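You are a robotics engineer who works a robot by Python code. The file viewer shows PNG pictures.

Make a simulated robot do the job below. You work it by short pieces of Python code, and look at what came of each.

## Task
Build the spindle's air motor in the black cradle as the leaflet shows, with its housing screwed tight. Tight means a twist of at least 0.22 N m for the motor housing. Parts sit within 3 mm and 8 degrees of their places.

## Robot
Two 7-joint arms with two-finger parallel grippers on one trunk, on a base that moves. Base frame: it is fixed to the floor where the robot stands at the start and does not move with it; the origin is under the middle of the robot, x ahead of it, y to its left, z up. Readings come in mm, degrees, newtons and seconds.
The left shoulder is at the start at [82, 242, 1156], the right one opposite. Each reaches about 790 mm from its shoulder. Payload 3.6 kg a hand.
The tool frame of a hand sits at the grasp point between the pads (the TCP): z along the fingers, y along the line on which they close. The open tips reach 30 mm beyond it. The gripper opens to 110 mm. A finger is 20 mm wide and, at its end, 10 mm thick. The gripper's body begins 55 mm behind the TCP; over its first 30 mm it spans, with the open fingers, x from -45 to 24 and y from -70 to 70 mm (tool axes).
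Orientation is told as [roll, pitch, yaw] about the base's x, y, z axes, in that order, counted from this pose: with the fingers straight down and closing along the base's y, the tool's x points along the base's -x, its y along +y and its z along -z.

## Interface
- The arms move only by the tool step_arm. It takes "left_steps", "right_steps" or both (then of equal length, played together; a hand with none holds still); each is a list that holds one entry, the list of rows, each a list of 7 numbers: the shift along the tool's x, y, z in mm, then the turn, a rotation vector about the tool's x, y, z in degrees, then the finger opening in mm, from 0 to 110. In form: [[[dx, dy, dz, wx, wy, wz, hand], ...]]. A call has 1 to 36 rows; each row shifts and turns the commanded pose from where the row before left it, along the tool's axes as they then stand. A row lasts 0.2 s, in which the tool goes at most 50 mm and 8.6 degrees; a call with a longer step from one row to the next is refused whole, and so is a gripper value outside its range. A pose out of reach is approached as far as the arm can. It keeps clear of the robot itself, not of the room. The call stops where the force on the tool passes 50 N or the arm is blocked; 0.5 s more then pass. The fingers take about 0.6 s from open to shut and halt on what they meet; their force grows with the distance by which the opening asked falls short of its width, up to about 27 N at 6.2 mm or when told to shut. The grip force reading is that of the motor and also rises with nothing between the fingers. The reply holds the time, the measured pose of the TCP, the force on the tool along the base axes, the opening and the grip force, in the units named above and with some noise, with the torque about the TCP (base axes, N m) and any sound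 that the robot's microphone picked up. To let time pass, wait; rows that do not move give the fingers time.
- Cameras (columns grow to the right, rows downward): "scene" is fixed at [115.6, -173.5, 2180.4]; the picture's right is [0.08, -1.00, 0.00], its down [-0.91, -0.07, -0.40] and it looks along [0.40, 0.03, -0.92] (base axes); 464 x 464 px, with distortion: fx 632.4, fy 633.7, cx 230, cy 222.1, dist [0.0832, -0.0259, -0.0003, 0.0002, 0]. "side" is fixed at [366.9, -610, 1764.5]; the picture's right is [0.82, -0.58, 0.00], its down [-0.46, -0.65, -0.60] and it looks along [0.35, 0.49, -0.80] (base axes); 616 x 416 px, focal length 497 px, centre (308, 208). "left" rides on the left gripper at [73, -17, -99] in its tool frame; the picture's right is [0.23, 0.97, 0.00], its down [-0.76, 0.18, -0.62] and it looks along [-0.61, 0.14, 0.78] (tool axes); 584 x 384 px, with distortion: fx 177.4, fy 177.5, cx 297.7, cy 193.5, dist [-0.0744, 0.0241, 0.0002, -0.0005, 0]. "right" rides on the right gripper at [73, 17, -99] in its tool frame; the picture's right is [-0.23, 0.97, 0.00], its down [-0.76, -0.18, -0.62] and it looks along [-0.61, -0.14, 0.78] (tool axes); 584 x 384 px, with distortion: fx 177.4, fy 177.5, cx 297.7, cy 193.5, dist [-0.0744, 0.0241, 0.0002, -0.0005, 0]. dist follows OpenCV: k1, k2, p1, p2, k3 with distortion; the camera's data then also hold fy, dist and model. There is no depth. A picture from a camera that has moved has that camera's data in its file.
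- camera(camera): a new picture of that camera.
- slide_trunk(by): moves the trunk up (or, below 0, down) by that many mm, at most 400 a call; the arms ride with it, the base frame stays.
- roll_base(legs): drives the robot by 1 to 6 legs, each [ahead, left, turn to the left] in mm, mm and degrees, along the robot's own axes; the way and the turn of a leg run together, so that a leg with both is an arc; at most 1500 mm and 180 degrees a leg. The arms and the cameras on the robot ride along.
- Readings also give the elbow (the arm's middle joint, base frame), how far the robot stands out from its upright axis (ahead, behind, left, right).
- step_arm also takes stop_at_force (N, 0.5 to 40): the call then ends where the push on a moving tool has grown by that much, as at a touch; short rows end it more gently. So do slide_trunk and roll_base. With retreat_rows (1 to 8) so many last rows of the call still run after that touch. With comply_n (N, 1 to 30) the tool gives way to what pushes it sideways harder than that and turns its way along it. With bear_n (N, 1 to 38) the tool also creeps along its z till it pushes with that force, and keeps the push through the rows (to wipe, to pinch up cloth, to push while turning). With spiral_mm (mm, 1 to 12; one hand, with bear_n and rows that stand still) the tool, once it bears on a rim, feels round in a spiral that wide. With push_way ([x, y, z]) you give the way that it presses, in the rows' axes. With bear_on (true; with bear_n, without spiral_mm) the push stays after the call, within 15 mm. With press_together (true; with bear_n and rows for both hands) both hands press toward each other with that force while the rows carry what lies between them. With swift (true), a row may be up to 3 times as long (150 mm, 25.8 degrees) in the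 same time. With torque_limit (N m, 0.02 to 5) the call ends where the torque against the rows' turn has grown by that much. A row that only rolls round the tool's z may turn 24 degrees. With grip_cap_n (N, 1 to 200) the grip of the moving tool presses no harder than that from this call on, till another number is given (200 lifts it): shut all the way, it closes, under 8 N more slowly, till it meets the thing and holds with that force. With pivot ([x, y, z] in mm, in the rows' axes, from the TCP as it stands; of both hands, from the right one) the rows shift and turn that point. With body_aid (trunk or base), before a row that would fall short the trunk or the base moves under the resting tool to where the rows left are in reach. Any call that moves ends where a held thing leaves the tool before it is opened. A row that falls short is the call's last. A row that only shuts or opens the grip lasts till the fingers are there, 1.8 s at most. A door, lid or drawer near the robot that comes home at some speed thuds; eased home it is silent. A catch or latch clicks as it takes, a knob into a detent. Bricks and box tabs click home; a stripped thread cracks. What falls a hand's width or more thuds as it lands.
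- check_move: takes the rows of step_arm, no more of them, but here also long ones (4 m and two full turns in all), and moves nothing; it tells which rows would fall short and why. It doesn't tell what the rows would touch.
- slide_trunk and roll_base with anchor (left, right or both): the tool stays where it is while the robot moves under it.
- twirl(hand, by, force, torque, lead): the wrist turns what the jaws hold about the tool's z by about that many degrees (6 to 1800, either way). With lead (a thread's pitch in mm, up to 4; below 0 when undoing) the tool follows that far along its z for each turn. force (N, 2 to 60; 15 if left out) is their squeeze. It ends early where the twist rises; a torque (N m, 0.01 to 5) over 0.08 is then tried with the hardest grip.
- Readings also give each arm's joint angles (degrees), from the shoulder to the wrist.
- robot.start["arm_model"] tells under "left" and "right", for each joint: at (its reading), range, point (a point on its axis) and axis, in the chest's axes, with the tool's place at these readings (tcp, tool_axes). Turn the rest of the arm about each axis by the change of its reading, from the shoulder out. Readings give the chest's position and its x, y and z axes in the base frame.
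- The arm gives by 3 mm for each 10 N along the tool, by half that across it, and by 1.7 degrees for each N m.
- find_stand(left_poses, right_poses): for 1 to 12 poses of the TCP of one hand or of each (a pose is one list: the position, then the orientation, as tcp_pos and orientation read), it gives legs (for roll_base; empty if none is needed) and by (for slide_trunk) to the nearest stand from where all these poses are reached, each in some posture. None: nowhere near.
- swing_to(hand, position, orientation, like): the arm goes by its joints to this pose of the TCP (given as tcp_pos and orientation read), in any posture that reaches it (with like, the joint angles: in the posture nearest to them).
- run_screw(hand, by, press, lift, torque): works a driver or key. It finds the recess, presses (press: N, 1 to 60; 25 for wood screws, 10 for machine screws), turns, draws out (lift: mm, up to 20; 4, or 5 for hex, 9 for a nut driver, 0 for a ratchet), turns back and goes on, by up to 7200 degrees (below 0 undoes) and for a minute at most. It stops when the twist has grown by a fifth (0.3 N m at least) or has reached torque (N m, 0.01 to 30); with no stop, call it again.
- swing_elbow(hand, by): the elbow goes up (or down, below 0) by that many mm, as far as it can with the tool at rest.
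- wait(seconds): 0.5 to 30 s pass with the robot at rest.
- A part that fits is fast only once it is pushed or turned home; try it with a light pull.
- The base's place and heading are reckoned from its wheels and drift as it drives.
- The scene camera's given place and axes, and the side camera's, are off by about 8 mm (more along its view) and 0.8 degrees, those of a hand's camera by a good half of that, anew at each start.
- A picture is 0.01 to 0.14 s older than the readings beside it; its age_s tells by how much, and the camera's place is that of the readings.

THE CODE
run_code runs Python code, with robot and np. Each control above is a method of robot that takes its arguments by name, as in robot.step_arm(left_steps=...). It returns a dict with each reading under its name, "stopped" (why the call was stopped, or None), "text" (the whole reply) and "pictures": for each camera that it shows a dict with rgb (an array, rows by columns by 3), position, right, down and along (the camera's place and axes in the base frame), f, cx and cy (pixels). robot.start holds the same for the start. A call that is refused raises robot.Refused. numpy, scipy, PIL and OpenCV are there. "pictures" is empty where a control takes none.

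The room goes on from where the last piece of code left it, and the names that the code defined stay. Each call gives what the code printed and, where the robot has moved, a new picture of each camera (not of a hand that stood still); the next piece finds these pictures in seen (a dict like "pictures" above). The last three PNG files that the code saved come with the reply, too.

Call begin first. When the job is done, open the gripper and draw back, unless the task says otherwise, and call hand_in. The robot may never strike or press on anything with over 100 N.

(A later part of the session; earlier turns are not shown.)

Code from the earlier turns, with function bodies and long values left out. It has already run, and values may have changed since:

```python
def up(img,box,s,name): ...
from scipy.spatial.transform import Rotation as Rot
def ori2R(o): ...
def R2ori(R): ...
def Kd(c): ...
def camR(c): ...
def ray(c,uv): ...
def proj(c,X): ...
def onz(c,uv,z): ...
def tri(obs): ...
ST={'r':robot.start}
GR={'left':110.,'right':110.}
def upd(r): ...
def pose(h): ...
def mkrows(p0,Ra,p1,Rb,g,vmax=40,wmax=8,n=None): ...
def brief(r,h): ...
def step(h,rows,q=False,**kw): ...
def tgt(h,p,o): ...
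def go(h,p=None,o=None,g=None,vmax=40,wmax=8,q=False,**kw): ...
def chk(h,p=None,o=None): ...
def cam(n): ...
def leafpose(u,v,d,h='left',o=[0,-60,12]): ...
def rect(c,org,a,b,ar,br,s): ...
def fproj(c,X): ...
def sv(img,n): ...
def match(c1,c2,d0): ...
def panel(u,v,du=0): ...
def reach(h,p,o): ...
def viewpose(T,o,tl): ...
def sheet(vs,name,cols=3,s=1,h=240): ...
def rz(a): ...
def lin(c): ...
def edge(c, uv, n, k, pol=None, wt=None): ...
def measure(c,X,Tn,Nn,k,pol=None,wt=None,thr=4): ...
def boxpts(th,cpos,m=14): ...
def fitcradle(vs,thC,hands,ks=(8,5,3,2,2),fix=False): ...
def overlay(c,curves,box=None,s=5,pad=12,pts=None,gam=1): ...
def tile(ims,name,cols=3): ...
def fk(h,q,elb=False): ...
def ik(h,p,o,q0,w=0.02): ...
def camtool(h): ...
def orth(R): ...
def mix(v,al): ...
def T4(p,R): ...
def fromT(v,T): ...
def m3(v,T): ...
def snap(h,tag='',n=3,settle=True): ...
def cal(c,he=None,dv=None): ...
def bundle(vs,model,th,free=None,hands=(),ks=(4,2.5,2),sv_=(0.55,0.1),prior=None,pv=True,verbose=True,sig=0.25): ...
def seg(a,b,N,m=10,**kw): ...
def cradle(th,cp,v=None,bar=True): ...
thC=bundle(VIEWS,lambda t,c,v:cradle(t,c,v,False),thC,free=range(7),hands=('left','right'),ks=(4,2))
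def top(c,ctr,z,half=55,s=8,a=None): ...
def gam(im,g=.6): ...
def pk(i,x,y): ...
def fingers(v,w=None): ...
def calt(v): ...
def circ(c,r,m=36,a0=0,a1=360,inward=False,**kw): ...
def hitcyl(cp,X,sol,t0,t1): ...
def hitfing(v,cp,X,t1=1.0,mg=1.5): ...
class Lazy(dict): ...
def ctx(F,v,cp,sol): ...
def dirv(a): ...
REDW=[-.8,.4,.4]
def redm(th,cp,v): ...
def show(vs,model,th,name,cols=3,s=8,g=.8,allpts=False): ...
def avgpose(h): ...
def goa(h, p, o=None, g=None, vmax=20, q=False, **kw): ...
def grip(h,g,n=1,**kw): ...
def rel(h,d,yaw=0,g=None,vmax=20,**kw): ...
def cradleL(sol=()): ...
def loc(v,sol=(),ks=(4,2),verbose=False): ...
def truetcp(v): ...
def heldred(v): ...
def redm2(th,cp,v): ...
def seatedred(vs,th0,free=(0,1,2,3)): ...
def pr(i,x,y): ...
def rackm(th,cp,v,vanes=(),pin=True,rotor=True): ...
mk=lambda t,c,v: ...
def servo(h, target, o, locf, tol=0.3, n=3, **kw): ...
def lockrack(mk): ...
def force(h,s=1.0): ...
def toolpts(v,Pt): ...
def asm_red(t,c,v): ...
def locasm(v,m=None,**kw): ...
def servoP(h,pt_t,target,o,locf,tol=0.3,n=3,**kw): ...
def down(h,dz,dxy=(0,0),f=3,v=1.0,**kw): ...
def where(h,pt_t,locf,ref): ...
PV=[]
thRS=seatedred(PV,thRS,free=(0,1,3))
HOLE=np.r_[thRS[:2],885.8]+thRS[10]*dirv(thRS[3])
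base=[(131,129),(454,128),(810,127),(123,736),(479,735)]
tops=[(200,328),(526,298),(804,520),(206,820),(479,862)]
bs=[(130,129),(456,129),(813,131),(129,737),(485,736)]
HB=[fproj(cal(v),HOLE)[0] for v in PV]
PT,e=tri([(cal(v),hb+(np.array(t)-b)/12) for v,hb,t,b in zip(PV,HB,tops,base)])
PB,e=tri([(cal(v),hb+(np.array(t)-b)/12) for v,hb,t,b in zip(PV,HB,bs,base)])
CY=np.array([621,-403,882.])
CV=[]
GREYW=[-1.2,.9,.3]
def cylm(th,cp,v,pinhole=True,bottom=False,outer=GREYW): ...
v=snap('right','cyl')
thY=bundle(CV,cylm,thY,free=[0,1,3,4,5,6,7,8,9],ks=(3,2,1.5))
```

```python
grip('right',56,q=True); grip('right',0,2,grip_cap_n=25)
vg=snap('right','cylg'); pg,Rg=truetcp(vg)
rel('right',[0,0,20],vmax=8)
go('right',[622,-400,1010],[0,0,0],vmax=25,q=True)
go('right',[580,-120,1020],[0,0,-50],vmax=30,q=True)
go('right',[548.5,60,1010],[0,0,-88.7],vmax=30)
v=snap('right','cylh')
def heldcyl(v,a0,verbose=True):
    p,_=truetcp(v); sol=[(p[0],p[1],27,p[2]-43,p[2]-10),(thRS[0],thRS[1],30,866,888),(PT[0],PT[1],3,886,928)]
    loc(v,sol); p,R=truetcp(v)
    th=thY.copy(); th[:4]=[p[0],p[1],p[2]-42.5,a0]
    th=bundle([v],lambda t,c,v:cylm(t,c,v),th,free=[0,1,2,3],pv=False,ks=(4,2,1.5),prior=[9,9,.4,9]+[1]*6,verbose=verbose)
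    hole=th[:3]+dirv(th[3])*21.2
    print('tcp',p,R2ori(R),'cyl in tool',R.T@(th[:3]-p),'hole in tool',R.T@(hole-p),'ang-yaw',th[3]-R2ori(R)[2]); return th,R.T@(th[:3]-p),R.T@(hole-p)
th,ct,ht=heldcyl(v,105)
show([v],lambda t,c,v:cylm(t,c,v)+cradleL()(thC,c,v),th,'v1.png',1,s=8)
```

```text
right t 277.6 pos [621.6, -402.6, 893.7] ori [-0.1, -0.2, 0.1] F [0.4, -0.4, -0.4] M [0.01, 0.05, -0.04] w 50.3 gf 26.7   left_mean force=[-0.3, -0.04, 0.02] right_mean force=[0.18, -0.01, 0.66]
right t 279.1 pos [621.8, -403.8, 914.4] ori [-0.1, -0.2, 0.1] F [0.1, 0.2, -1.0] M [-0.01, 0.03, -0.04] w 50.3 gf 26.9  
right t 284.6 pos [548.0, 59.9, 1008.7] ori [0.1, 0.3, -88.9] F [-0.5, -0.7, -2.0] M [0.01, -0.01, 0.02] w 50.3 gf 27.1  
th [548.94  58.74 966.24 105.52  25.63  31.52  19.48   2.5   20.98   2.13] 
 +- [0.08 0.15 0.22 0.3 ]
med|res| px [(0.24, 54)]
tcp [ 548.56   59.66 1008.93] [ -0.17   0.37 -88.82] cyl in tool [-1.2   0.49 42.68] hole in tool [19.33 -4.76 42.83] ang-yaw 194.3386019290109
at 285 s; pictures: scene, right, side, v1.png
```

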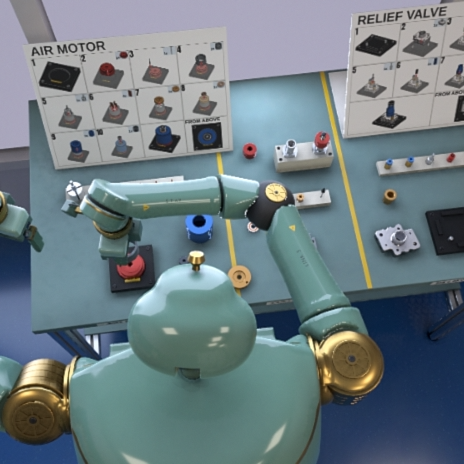

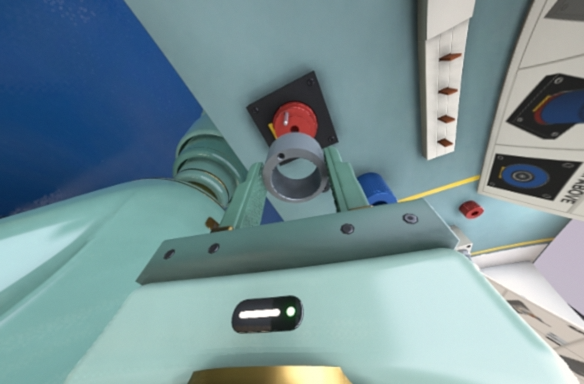

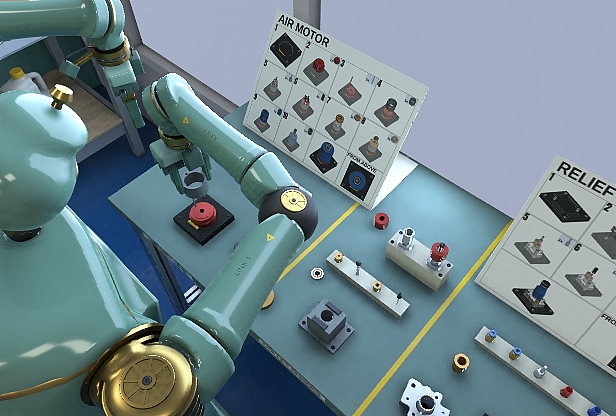

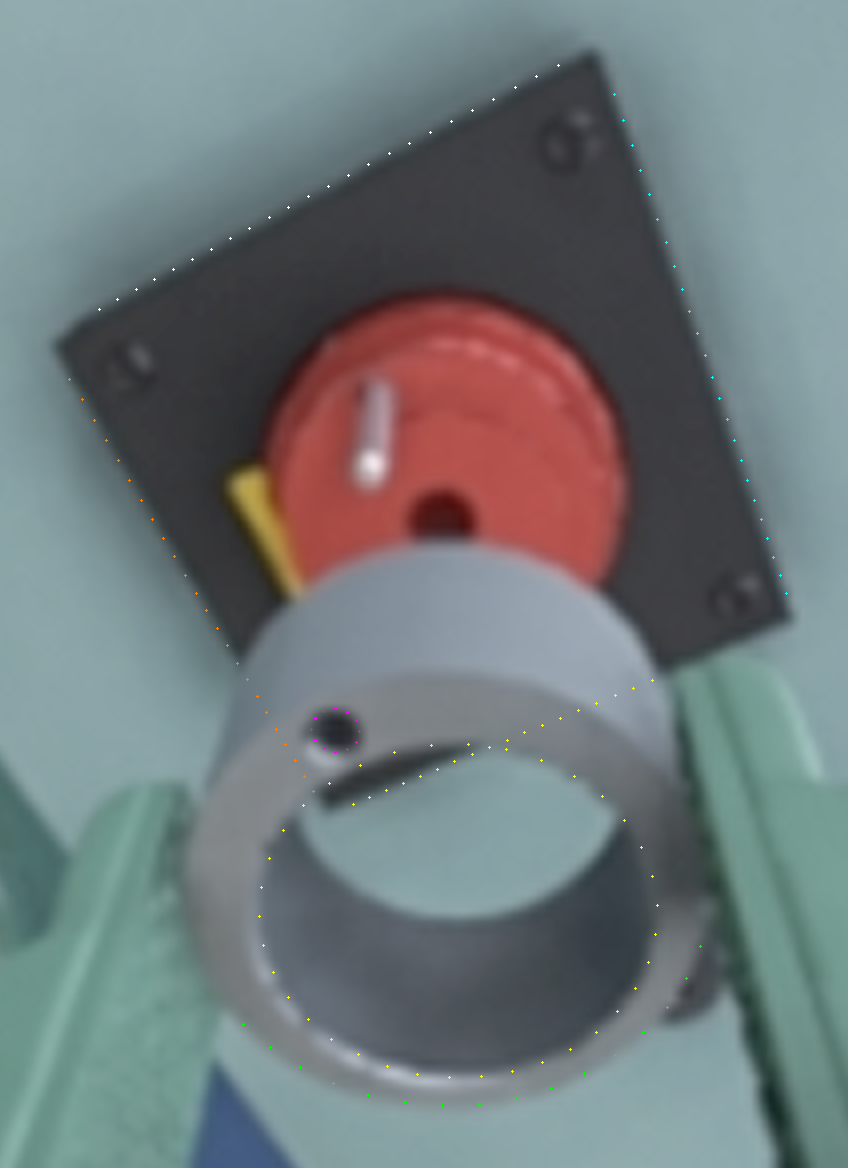

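```python
ht=np.array([19.4,-4.8,42.8]); ct=np.array([-1.2,0.45,42.7])
def asm_cylheld(t,c,v):
    p=v['tp']; sol=[(p[0],p[1],28,p[2]-44,p[2]-10),(PT[0]-1,PT[1],3.5,888,929)]
    F=redm(thRS,c,v); del F[1]
    for f in F: f['ctx']=(v,c,f['ctx'][2]+sol)
    return F+cradleL([(thRS[0],thRS[1],30,866,888)]+sol)(thC,c,v)
lc=lambda v:locasm(v,asm_cylheld)
def servoP(h,pt_t,target,o,locf,tol=0.35,n=3,**kw):
    for i in range(n):
        v=snap(h,'s'); locf(v); p,R=truetcp(v); Rb=R if o is None else ori2R(o)
        e=np.array(target,float)-(p+R@pt_t); w=Rot.from_matrix(Rb@R.T).as_rotvec()
        print('  err',e,np.degrees(w))
        if (np.abs(e[:2]).max()<tol and abs(e[2])<3*tol and np.degrees(np.linalg.norm(w))<0.5) or i==n-1: return v,e
        gain=1 if np.linalg.norm(e)>2 else 0.6
        w=w*(1 if np.degrees(np.linalg.norm(w))>1 else 0.6); R2=Rot.from_rotvec(w).as_matrix()
        d=e*gain-(R2@R@pt_t-R@pt_t)
        p0,Ra=pose(h); r=step(h,mkrows(p0,Ra,p0+d,R2@Ra,GR[h],10),q=True,**kw)
        if r['stopped']: print(r['stopped']); return snap(h,'s'),None
v,e=servoP('right',ht,PT+[0,0,3],[0,0,-89.5],lc,n=4,stop_at_force=3)
c=cal(v); p,R=truetcp(v)
sv(overlay(c,[np.array([PT,PB]),toolpts(v,ht),circ(toolpts(v,ct)[0],25.6,90)['X']],box=(245,100,345,210),s=10,gam=.8),'v1.png')
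```

```text
err [ -0.48   1.98 -36.06] [-0.35 -0.16 -0.72]
  err [ 0.89 -0.26 -0.88] [ 0.25 -0.11 -0.28]
  err [ 0.37 -0.51  0.24] [ 0.17 -0.11 -0.32]
  err [-0.34 -0.24 -0.37] [-0.01  0.17  0.18]
at 290 s; pictures: scene, right, side, v1.png
```

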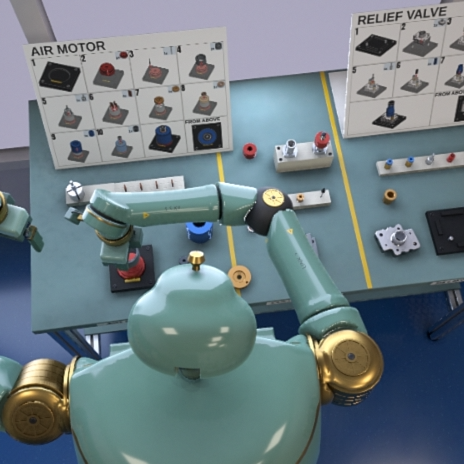

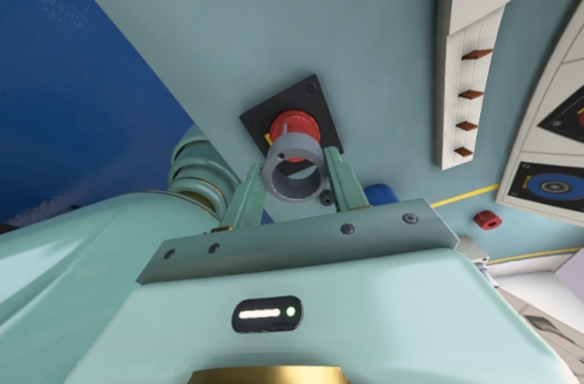

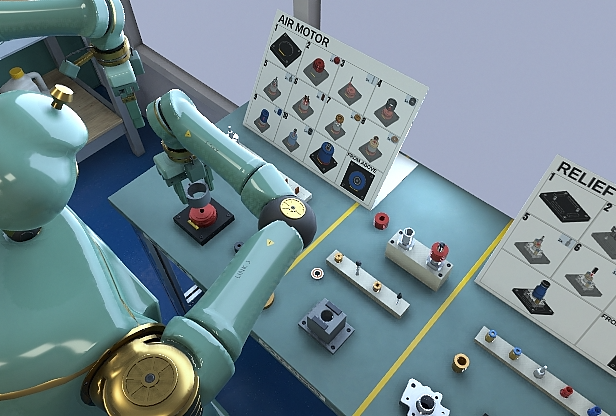

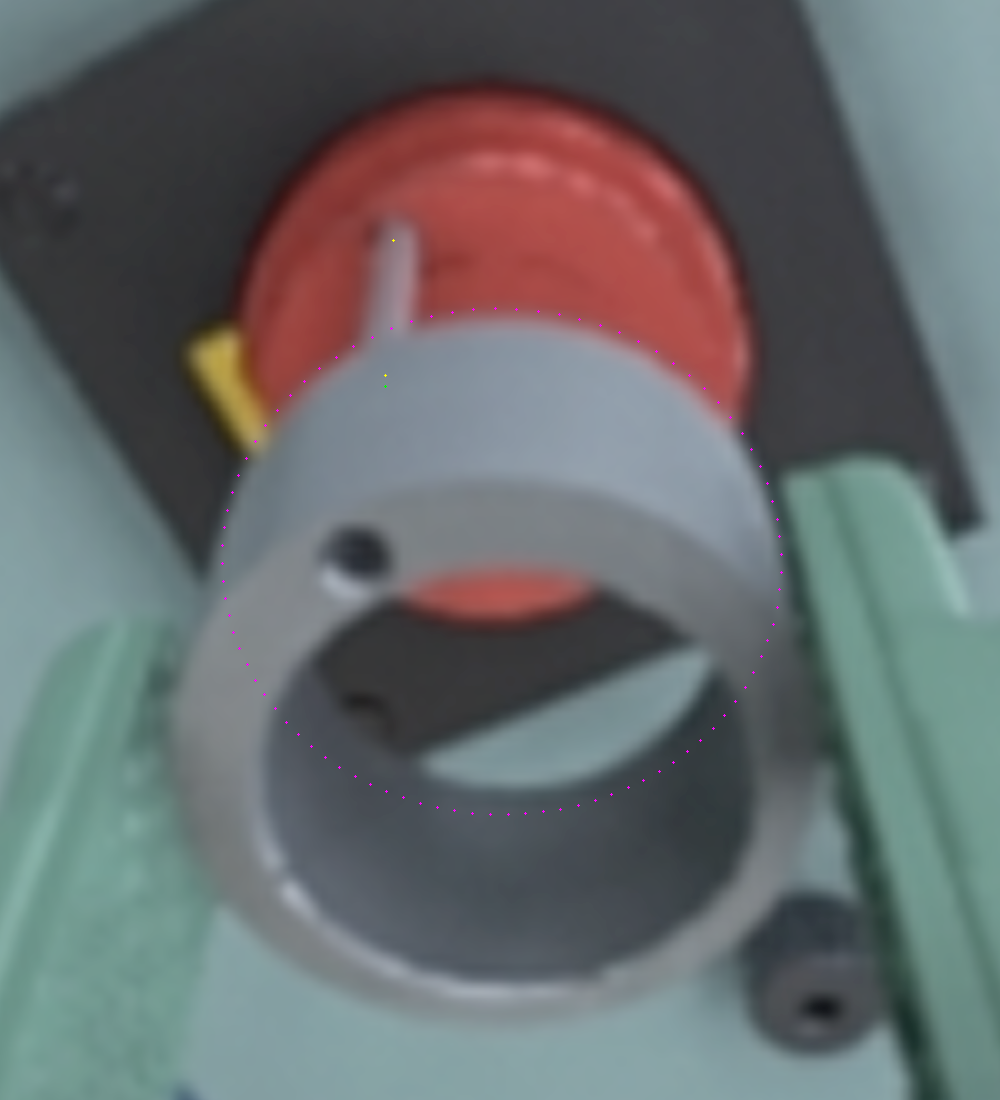

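```python
down('right',12,e[:2]*.5,f=2.5)
v=where('right',ht,lc,PT)
sv(overlay(cal(v),[np.array([PT,PB]),toolpts(v,ht)],box=(245,100,345,210),s=8,gam=.8),'v1.png')
```

```text
right t 292.8 pos [548.0, 61.4, 960.1] ori [0.2, -0.1, -89.7] F [-0.4, -0.9, -1.3] M [0.01, -0.02, -0.02] w 50.3 gf 27.0  
  point-ref [ 1.05  0.01 -9.91] ori [  0.12  -0.01 -89.67] F [-0.28, 0.23, -1.7] M [-0.02, 0.01, -0.03]
at 293 s; pictures: scene, right, side, v1.png
```

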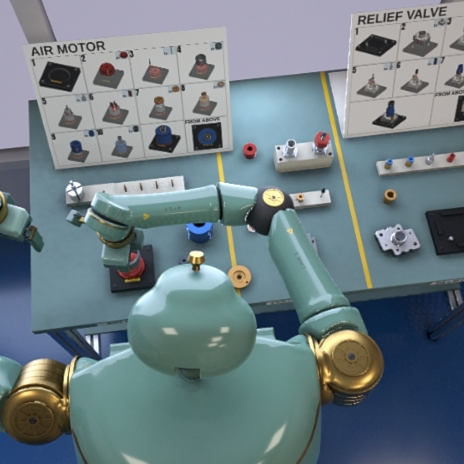

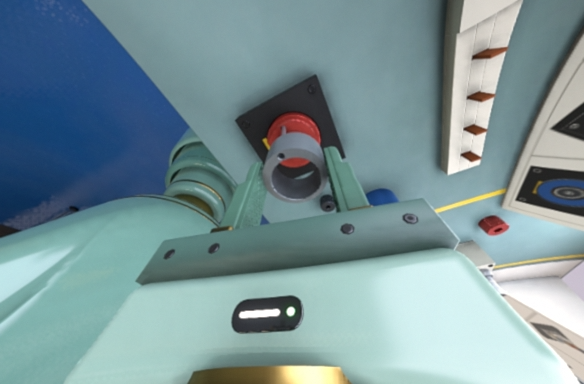

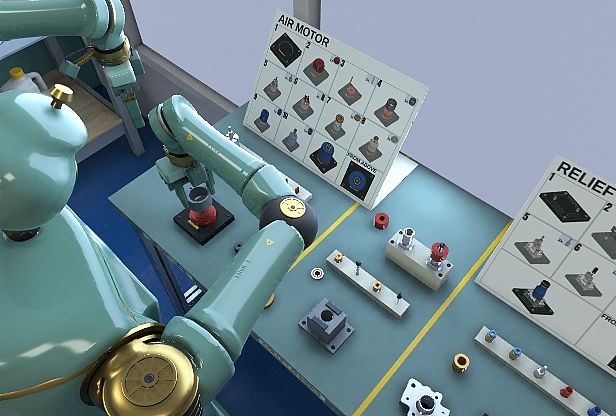

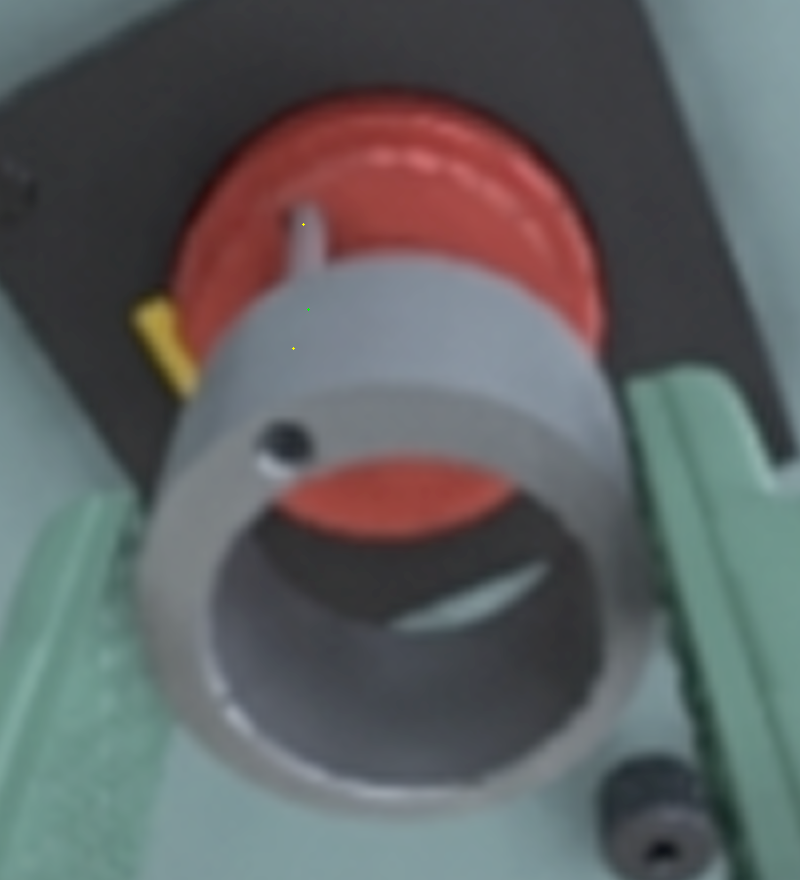

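```python
AX=np.array([546.85,59.73,0])
v,e=servoP('right',ct,AX+[0,0,912],[0,0,-89.5],lc,n=2,stop_at_force=3)
down('right',18,e[:2]*.6,f=3,v=1.5)
v,e=servoP('right',ct,AX+[0,0,892],[0,0,-89.5],lc,n=2,stop_at_force=3)
down('right',10,e[:2]*.6,f=4)
v=where('right',ct,lc,AX+[0,0,885.8])
sv(overlay(cal(v),[],box=(245,100,345,210),s=8,gam=.8),'v1.png')
```

```text
err [-2.52 -0.72 -5.45] [0.01 0.12 0.17]
  err [ 0.39 -0.45 -0.99] [-0.03  0.15  0.19]
right t 297.8 pos [545.4, 61.0, 937.2] ori [0.2, 0.0, -89.7] F [0.0, 0.2, -1.7] M [0.01, -0.02, -0.01] w 50.3 gf 27.1  
  err [ 0.09  0.3  -3.06] [-0.05  0.15  0.21]
  err [ 0.08 -0.31 -0.61] [-0.01  0.14 -0.32]
right t 301.6 pos [546.0, 60.3, 930.8] ori [0.2, 0.0, -89.2] F [1.2, -0.3, -0.8] M [0.01, -0.03, -0.01] w 50.3 gf 26.8 STOP stopped in row 8 (right hand): the force on the tool changed by as much as was asked; the commanded pose now lies on the row's line, as far along as the tool got
  point-ref [-0.23  0.13  1.59] ori [  0.2    0.06 -89.16] F [1.49, 0.15, -0.72] M [-0.01, -0.05, 0.01]
at 302 s; pictures: scene, right, side, v1.png
```

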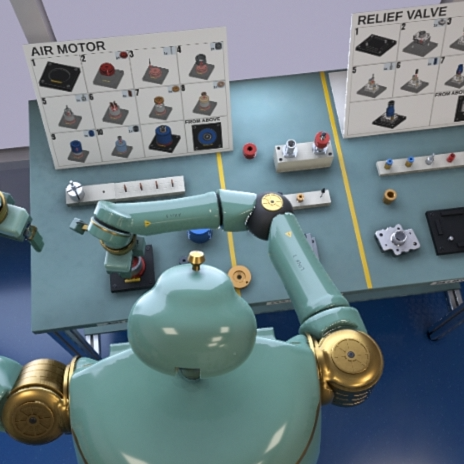

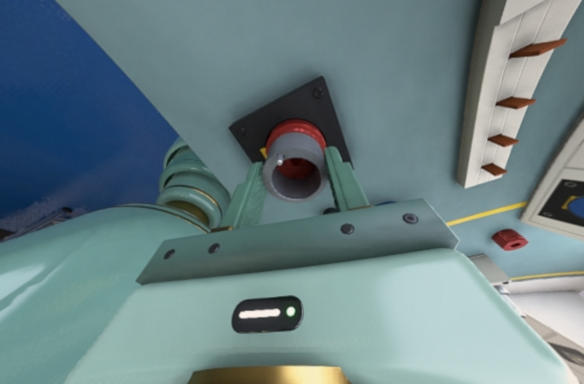

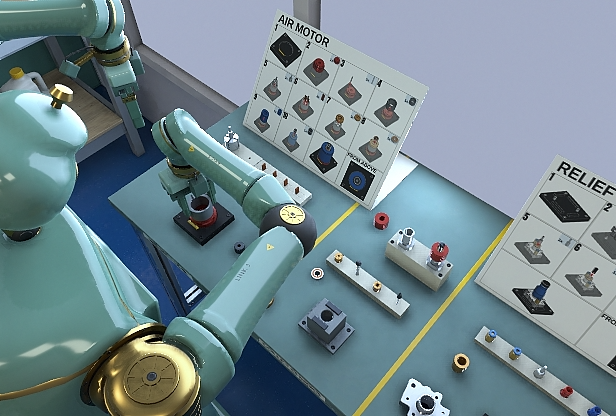

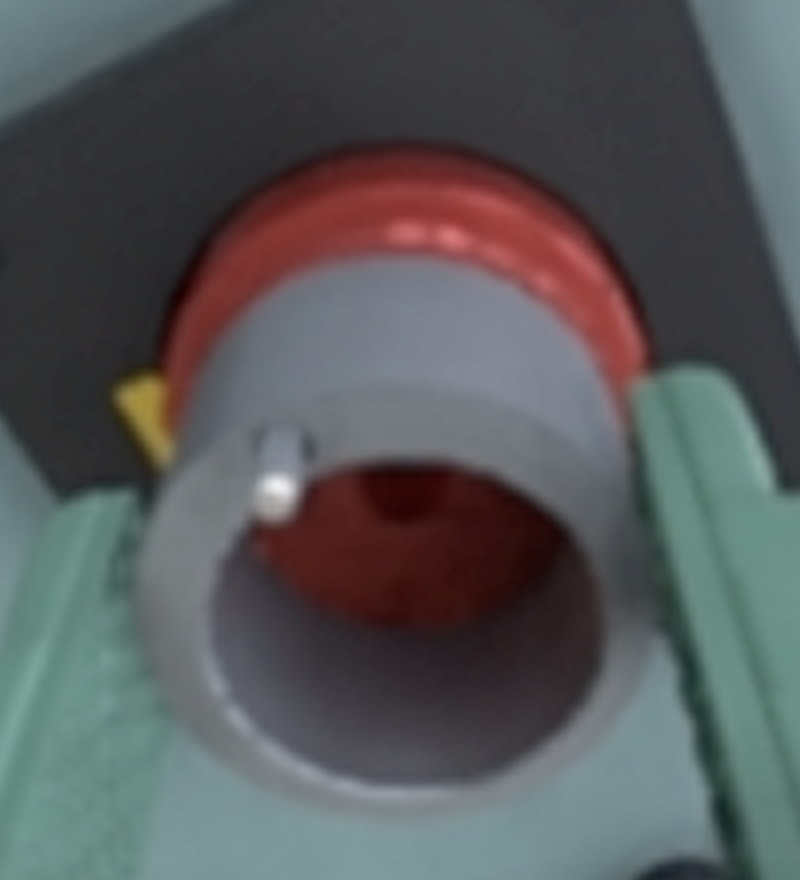

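```python
rel('right',[0.4,0,0],q=True)
step('right',[[0,0,0,0,0,0,0]]*8,bear_n=8)
v=where('right',ct,lc,AX+[0,0,885.8])
```

```text
right t 304.3 pos [546.4, 60.1, 930.7] ori [0.0, -0.1, -89.2] F [-0.5, -0.8, 5.4] M [-0.13, 0.07, 0.02] w 50.3 gf 26.7   left_mean force=[-0.08, 0.1, 0.04] right_mean force=[0.6, -0.99, 5.71]
  point-ref [-0.03 -0.08  1.6 ] ori [  0.07  -0.08 -89.21] F [0.15, -1.36, 5.61] M [-0.09, 0.1, -0.03]
at 305 s; pictures: scene, side
```

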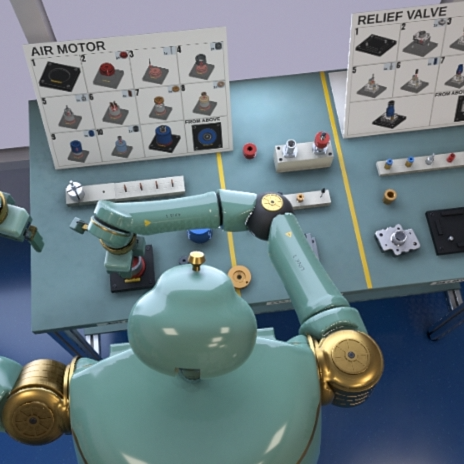

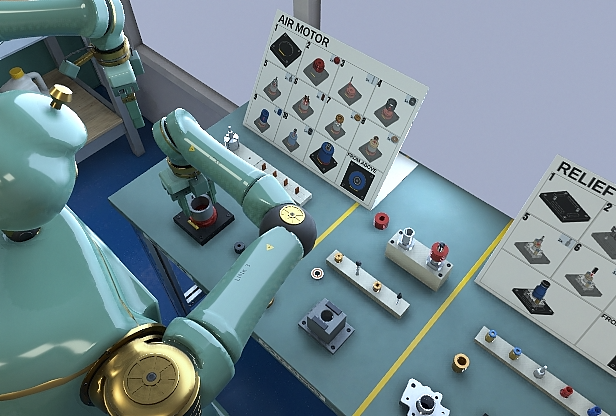

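```python
for a in (1.5,1.5,-3,-1.5,-1.5,3):
    r=step('right',[[0,0,0,0,0,a/4,0]]*4+[[0,0,0,0,0,0,0]]*3,bear_n=6,pivot=[float(x) for x in ht],q=True)
    print(a,r['stopped']); v=where('right',ct,lc,AX+[0,0,885.8])
```

```text
1.5 None
  point-ref [-0.25  0.18  1.57] ori [ -0.01  -0.14 -90.73] F [1.66, -0.53, 3.75] M [-0.01, 0.05, 0.02]
1.5 None
  point-ref [-0.22  0.17  1.53] ori [  0.01  -0.08 -92.52] F [1.04, -0.54, 3.79] M [-0.04, 0.05, 0.04]
-3 None
  point-ref [-0.2   0.07  1.59] ori [ -0.01  -0.09 -89.31] F [-0.24, -1.14, 3.97] M [-0.05, -0.03, -0.02]
-1.5 None
  point-ref [0.1  0.37 1.57] ori [ -0.03  -0.11 -88.15] F [-0.06, -0.84, 3.91] M [0.0, -0.05, -0.02]
-1.5 None
  point-ref [0.52 0.63 1.57] ori [  0.01  -0.07 -86.48] F [-0.19, -0.53, 4.08] M [-0.03, -0.03, -0.04]
3 None
  point-ref [0.09 0.14 1.41] ori [  0.02  -0.07 -88.98] F [1.58, -0.7, 4.33] M [-0.01, -0.03, 0.03]
at 317 s; pictures: scene, side
```

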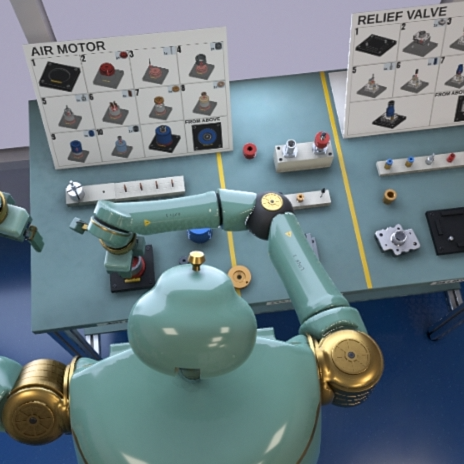

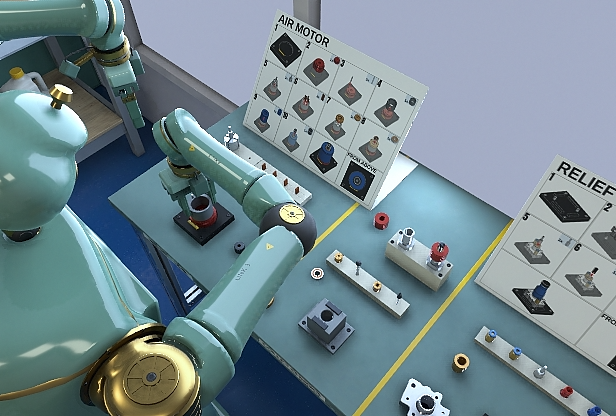

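```python
rel('right',[0.1,-0.1,1.2],q=True)
grip('right',56,q=True); grip('right',72,q=True)
rel('right',[0,0,70],q=True)
go('right',[600,-150,1020],[0,0,-50],q=True); go('right',[600,-300,1030],[0,0,-20],q=True)
go('left',[530,150,1040],[0,0,-40],q=True,g=110)
YV=[]
for o,tl in [([0,0,13],[30,0,65]),([0,0,-40],[20,0,65]),([0,-40,-77],[25,0,75]),([0,0,-77],[40,0,65]),([0,-35,-115],[25,0,75]),([0,0,-140],[20,0,65])]:
    p=viewpose([thC[0],thC[1],910],o,tl); ok,t=reach('left',p,o)
    if ok: go('left',p,o,q=True); YV.append(snap('left','cylin'))
    else: print(t)
SOL=[(AX[0],AX[1],30,866,876),(AX[0],AX[1],26.5,866,918),(541.3,80.6,3,900,928)]
for v in YV: loc(v,SOL)
th=thY.copy(); th[:4]=[AX[0],AX[1],886.5,105]
cm=lambda t,c,v:cylm(t,c,v,pinhole=False,outer=[.33,.33,.33] if 0 else None)
thYS=bundle(YV,cm,th,free=[0,1,2,3,4,6,7],pv=False,ks=(3,1.5)); print('top',thYS[2]+thYS[5])
tile([overlay(cal(v),[circ([AX[0],AX[1],885.8],25.7,24)['X'],circ(thYS[:3]+[0,0,thYS[5]],25.6,24)['X']],s=7,pad=10,gam=.8) for v in YV],'v1.png',3)
```

```text
th [546.74  58.56 886.22 111.52  25.55  31.52  19.64   1.97  20.98   2.13] 
 +- [0.04 0.04 0.05 1.5  0.03 0.02 0.05]
med|res| px [(0.11, 66), (0.1, 64), (0.14, 51), (0.12, 67), (0.23, 50), (0.11, 65)]
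top 917.7395179348913
at 338 s; pictures: scene, right, left, side, v1.png
```

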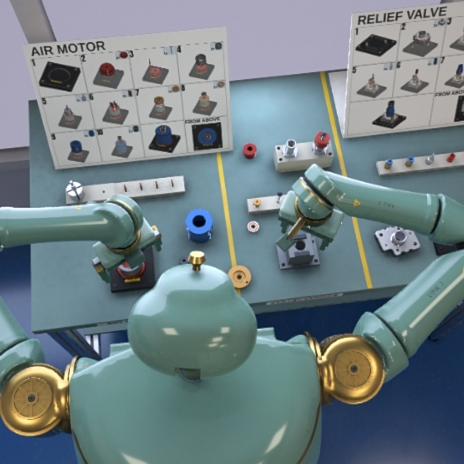

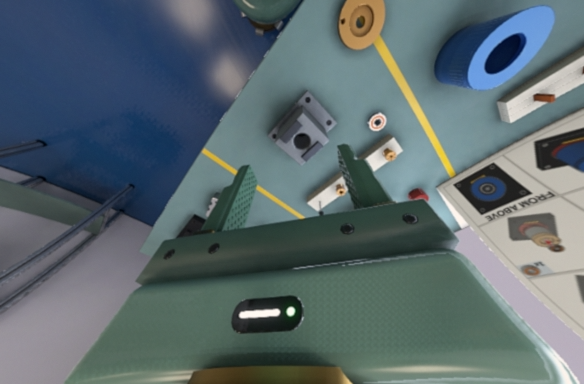

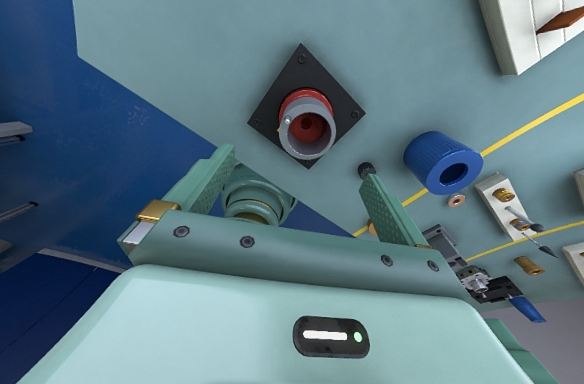

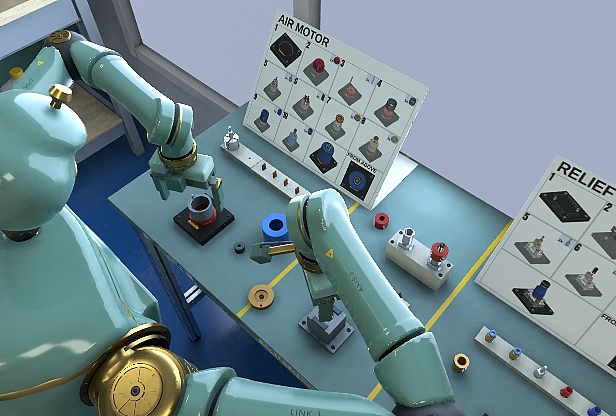

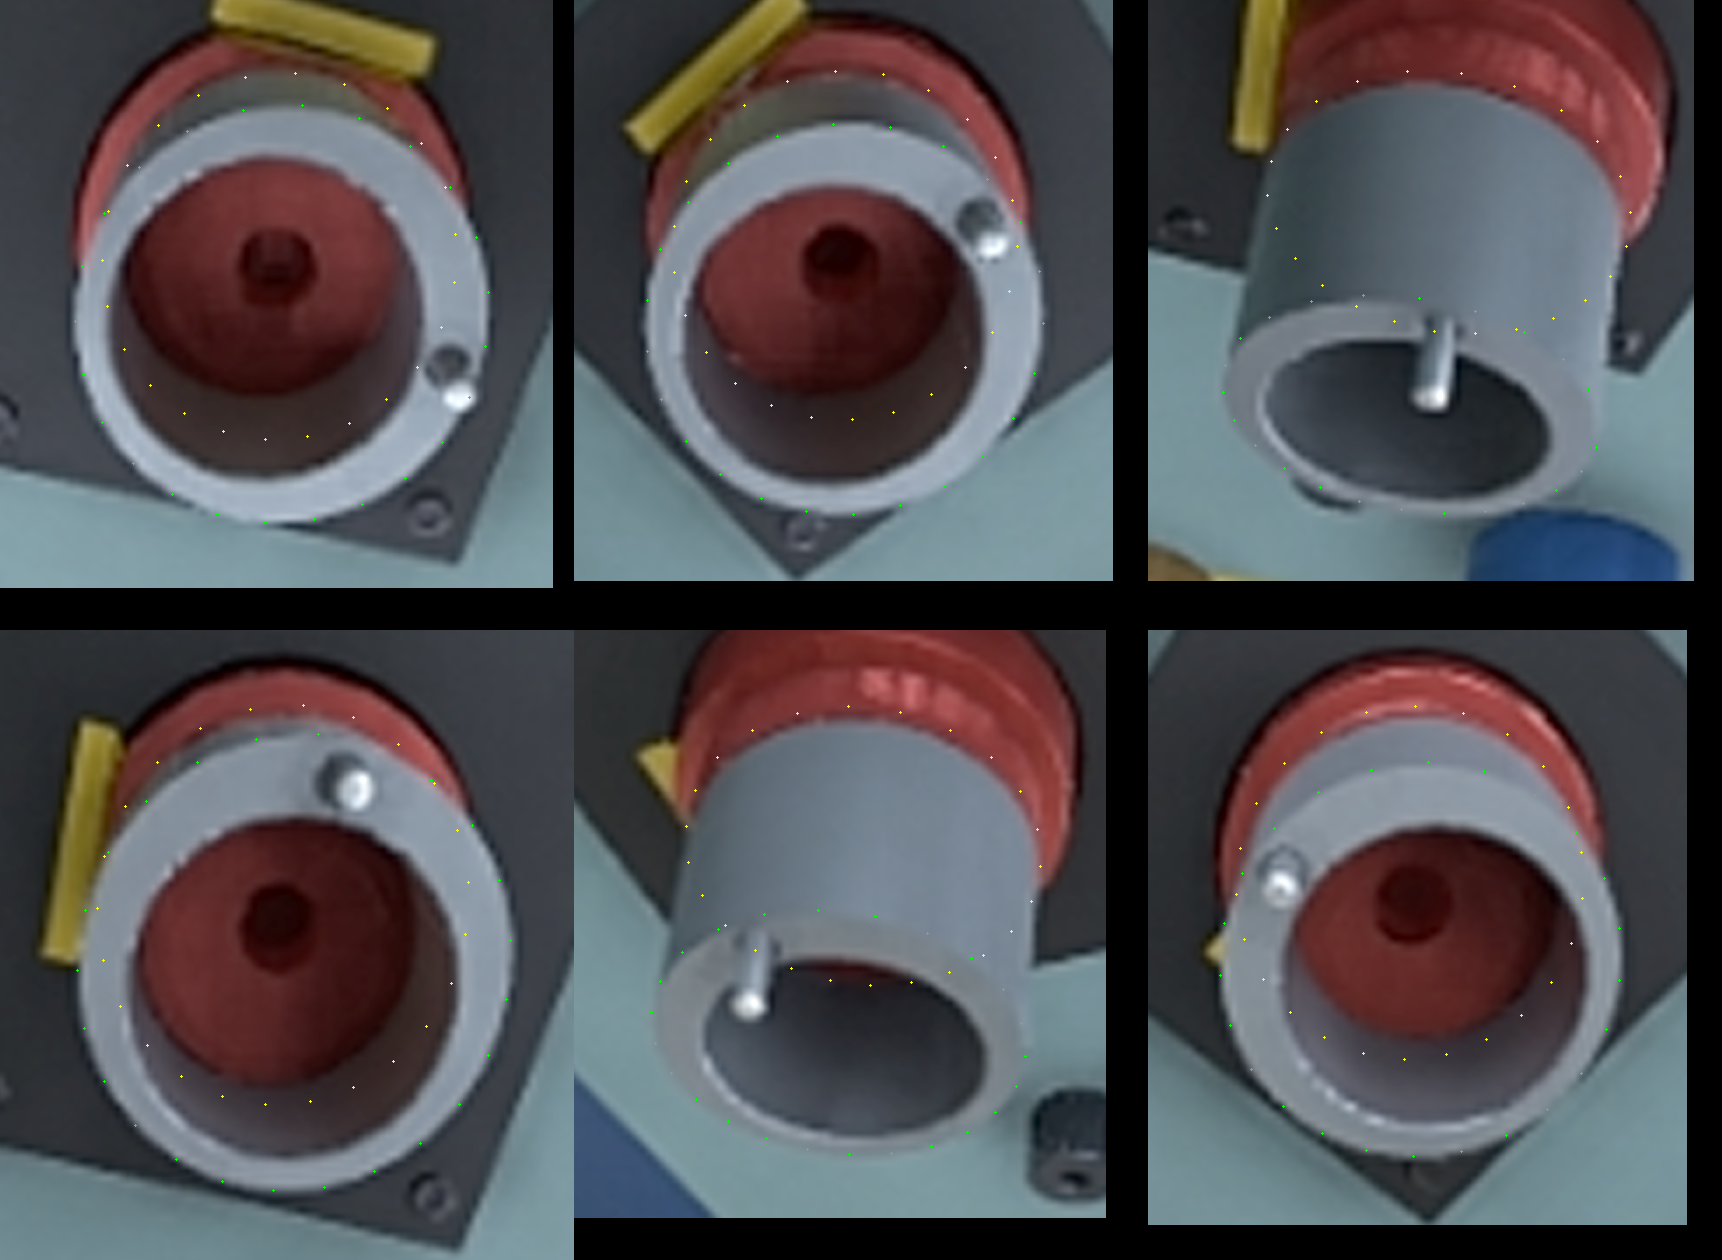

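```python
def tiltF(F,o,tx,ty):
    R=Rot.from_rotvec(np.radians([tx,ty,0])).as_matrix()
    for f in F: f['X']=o+(f['X']-o)@R.T
    return F
def stackm(th,cp,v):
    x,y,zt,ro,bx,by,rb,tx,ty,H,px,py=th; o=np.array([x,y,zt])
    sol=[(x,y,ro,zt-H,zt),(541.3,80,3.2,zt,928)]
    F=ctx([circ([bx,by,zt],rb,36,pol=1,thr=6),circ(o,ro,40,thr=5,sil=1)],v,cp,sol)
    Fb=ctx([circ(o-[0,0,H],ro,40,wt=[.8,-.4,-.4],thr=5,sil=1,mg=1)],v,cp,sol)
    F=tiltF(F+Fb,o,tx,ty)
    sol2=sol+[(px,py,29.7,866,874.7)]
    G=ctx([circ([px,py,866.93],29.72,40,230,515,wt=REDW,sil=1,thr=8,w=.5),circ([px,py,874.74],29.72,40,230,515,wt=REDW,sil=1,thr=8)],v,cp,sol2)
    G+=ctx([circ([px,py,887.7],5.6,16,pol=1,thr=3,mask=np.ones(16,bool)&(np.linalg.norm(cp[:2]-AX[:2])<62))],v,cp,[])
    return F+G
ts=bundle(YV,stackm,[546.74,58.56,917.7,25.55,547.4,56.7,19.6,0,0,32,546.8,59.2],pv=False,ks=(2.5,1.5))
show(YV,stackm,ts,'v1.png',3,s=6.5)
```

```text
th [546.69  58.48 917.78  25.5  547.44  56.72  19.65   0.34  -0.23  31.32 546.78  59.01] 
 +- [0.04 0.04 0.05 0.02 0.03 0.03 0.02 0.11 0.11 0.1  0.04 0.03]
med|res| px [(0.16, 120), (0.15, 118), (0.19, 84), (0.18, 123), (0.21, 97), (0.13, 136)]
at 338 s; pictures: v1.png
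```

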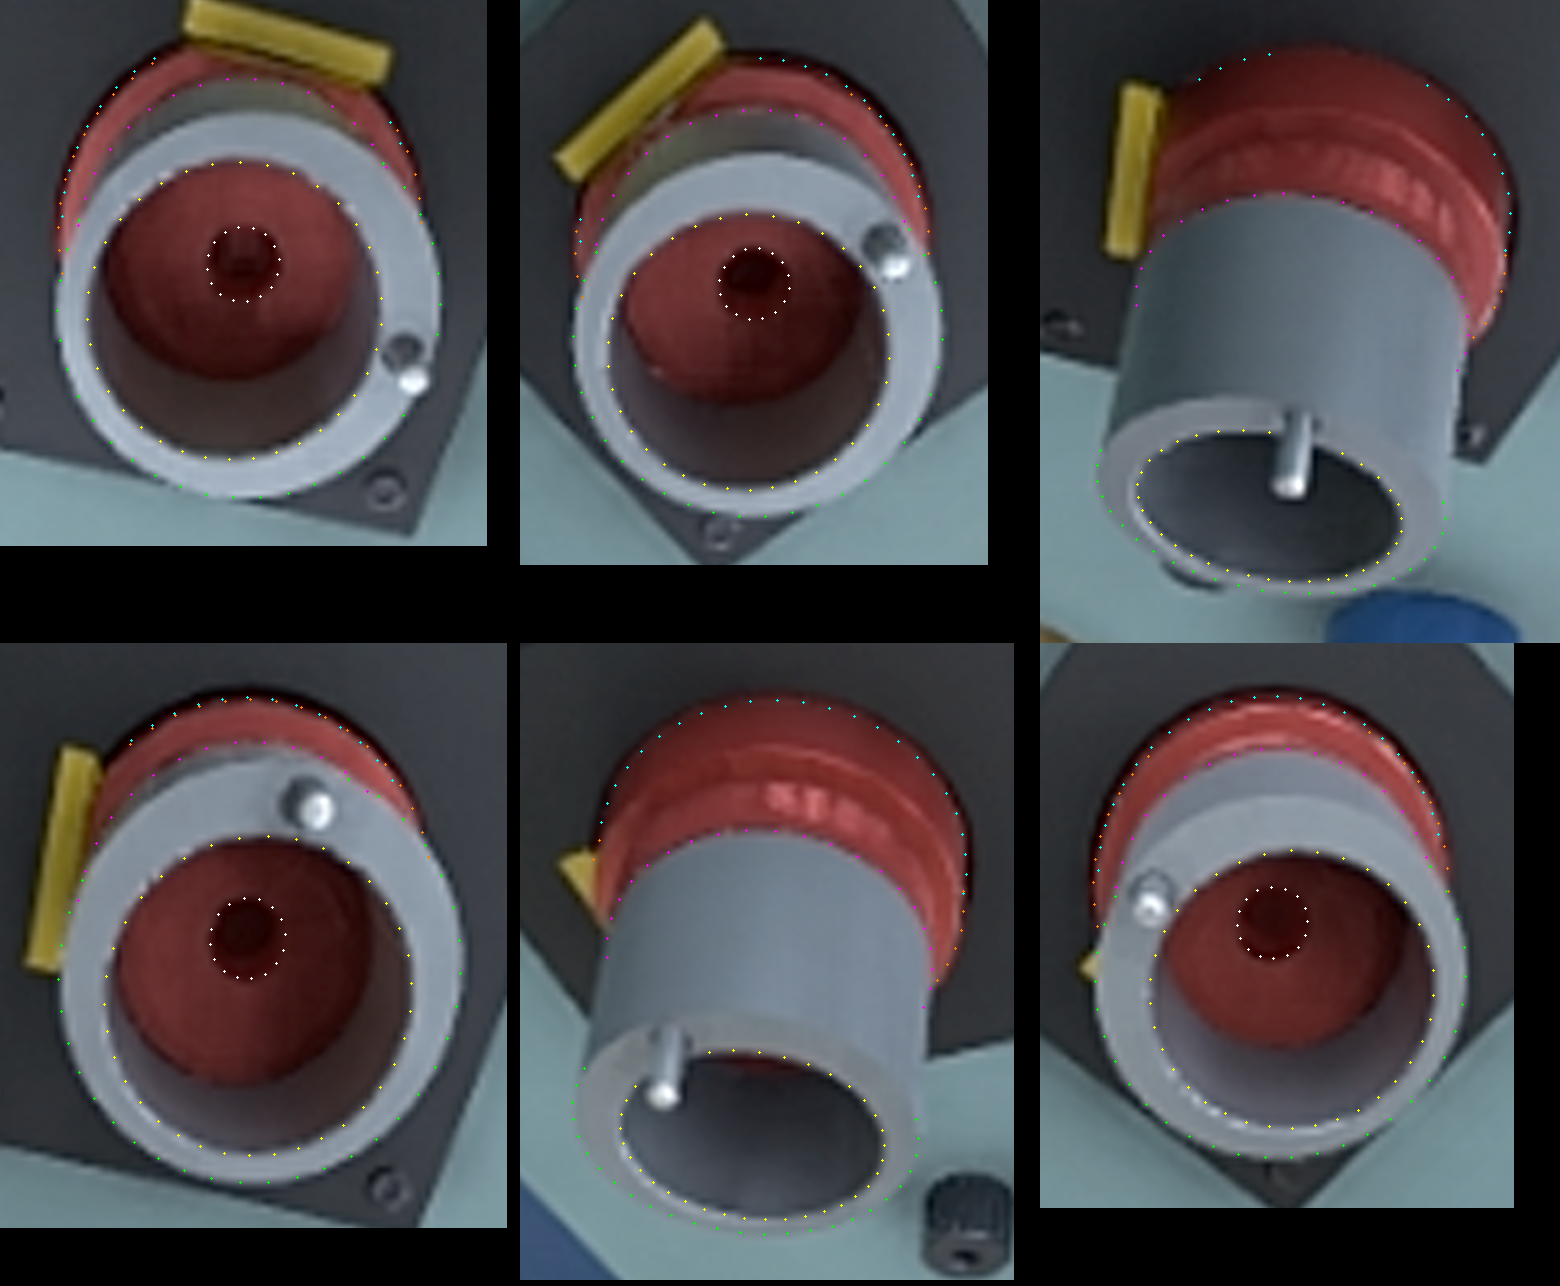

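```python
AX=np.array([546.78,59.0,0]); ZT=917.8
go('left',[620,150,1000],[0,0,-80],q=True)
RO=np.array([707.7,209,895.]); OV=[]
for o,tl in [([0,0,-77],[45,0,75]),([0,0,-77],[10,0,55]),([0,0,-32],[20,0,55]),([0,0,13],[10,0,50]),([0,-25,13],[10,0,55]),([0,0,58],[20,0,60])]:
    p=viewpose(RO,o,tl); ok,t=reach('left',p,o)
    if ok:
        r=go('left',p,o,q=True,g=90,vmax=20,stop_at_force=5)
        if r['stopped']: print(r['stopped']); break
        OV.append(snap('left','rot'))
    else: print(t)
mk2=lambda t,c,v:[f for i,f in enumerate(rackm(t,c,v,range(4),pin=False))]
for v in OV: lockrack(mk2)(v); print(v['dv'])
tile([top(v,RO,895.3,27,11,12.8) for v in OV],'v1.png',3)
tile([overlay(cal(v),[np.array([RO+[0,0,-29],RO+[0,0,37.5]])],s=6,pad=28) for v in OV],'v2.png',3)
```

```text
[-0.17  0.14 -0.87 -0.01  0.02  0.01]
[ 1.12 -1.96 -0.54 -0.03 -0.03  0.  ]
[-0.25  1.15 -0.17  0.04  0.01  0.04]
[-0.84 -0.4   0.34 -0.14  0.03 -0.05]
[-1.18  0.53 -0.97  0.03  0.07  0.  ]
[ 0.36 -0.16 -1.09  0.01 -0.01 -0.01]
at 357 s; pictures: scene, left, side, v1.png, v2.png
```

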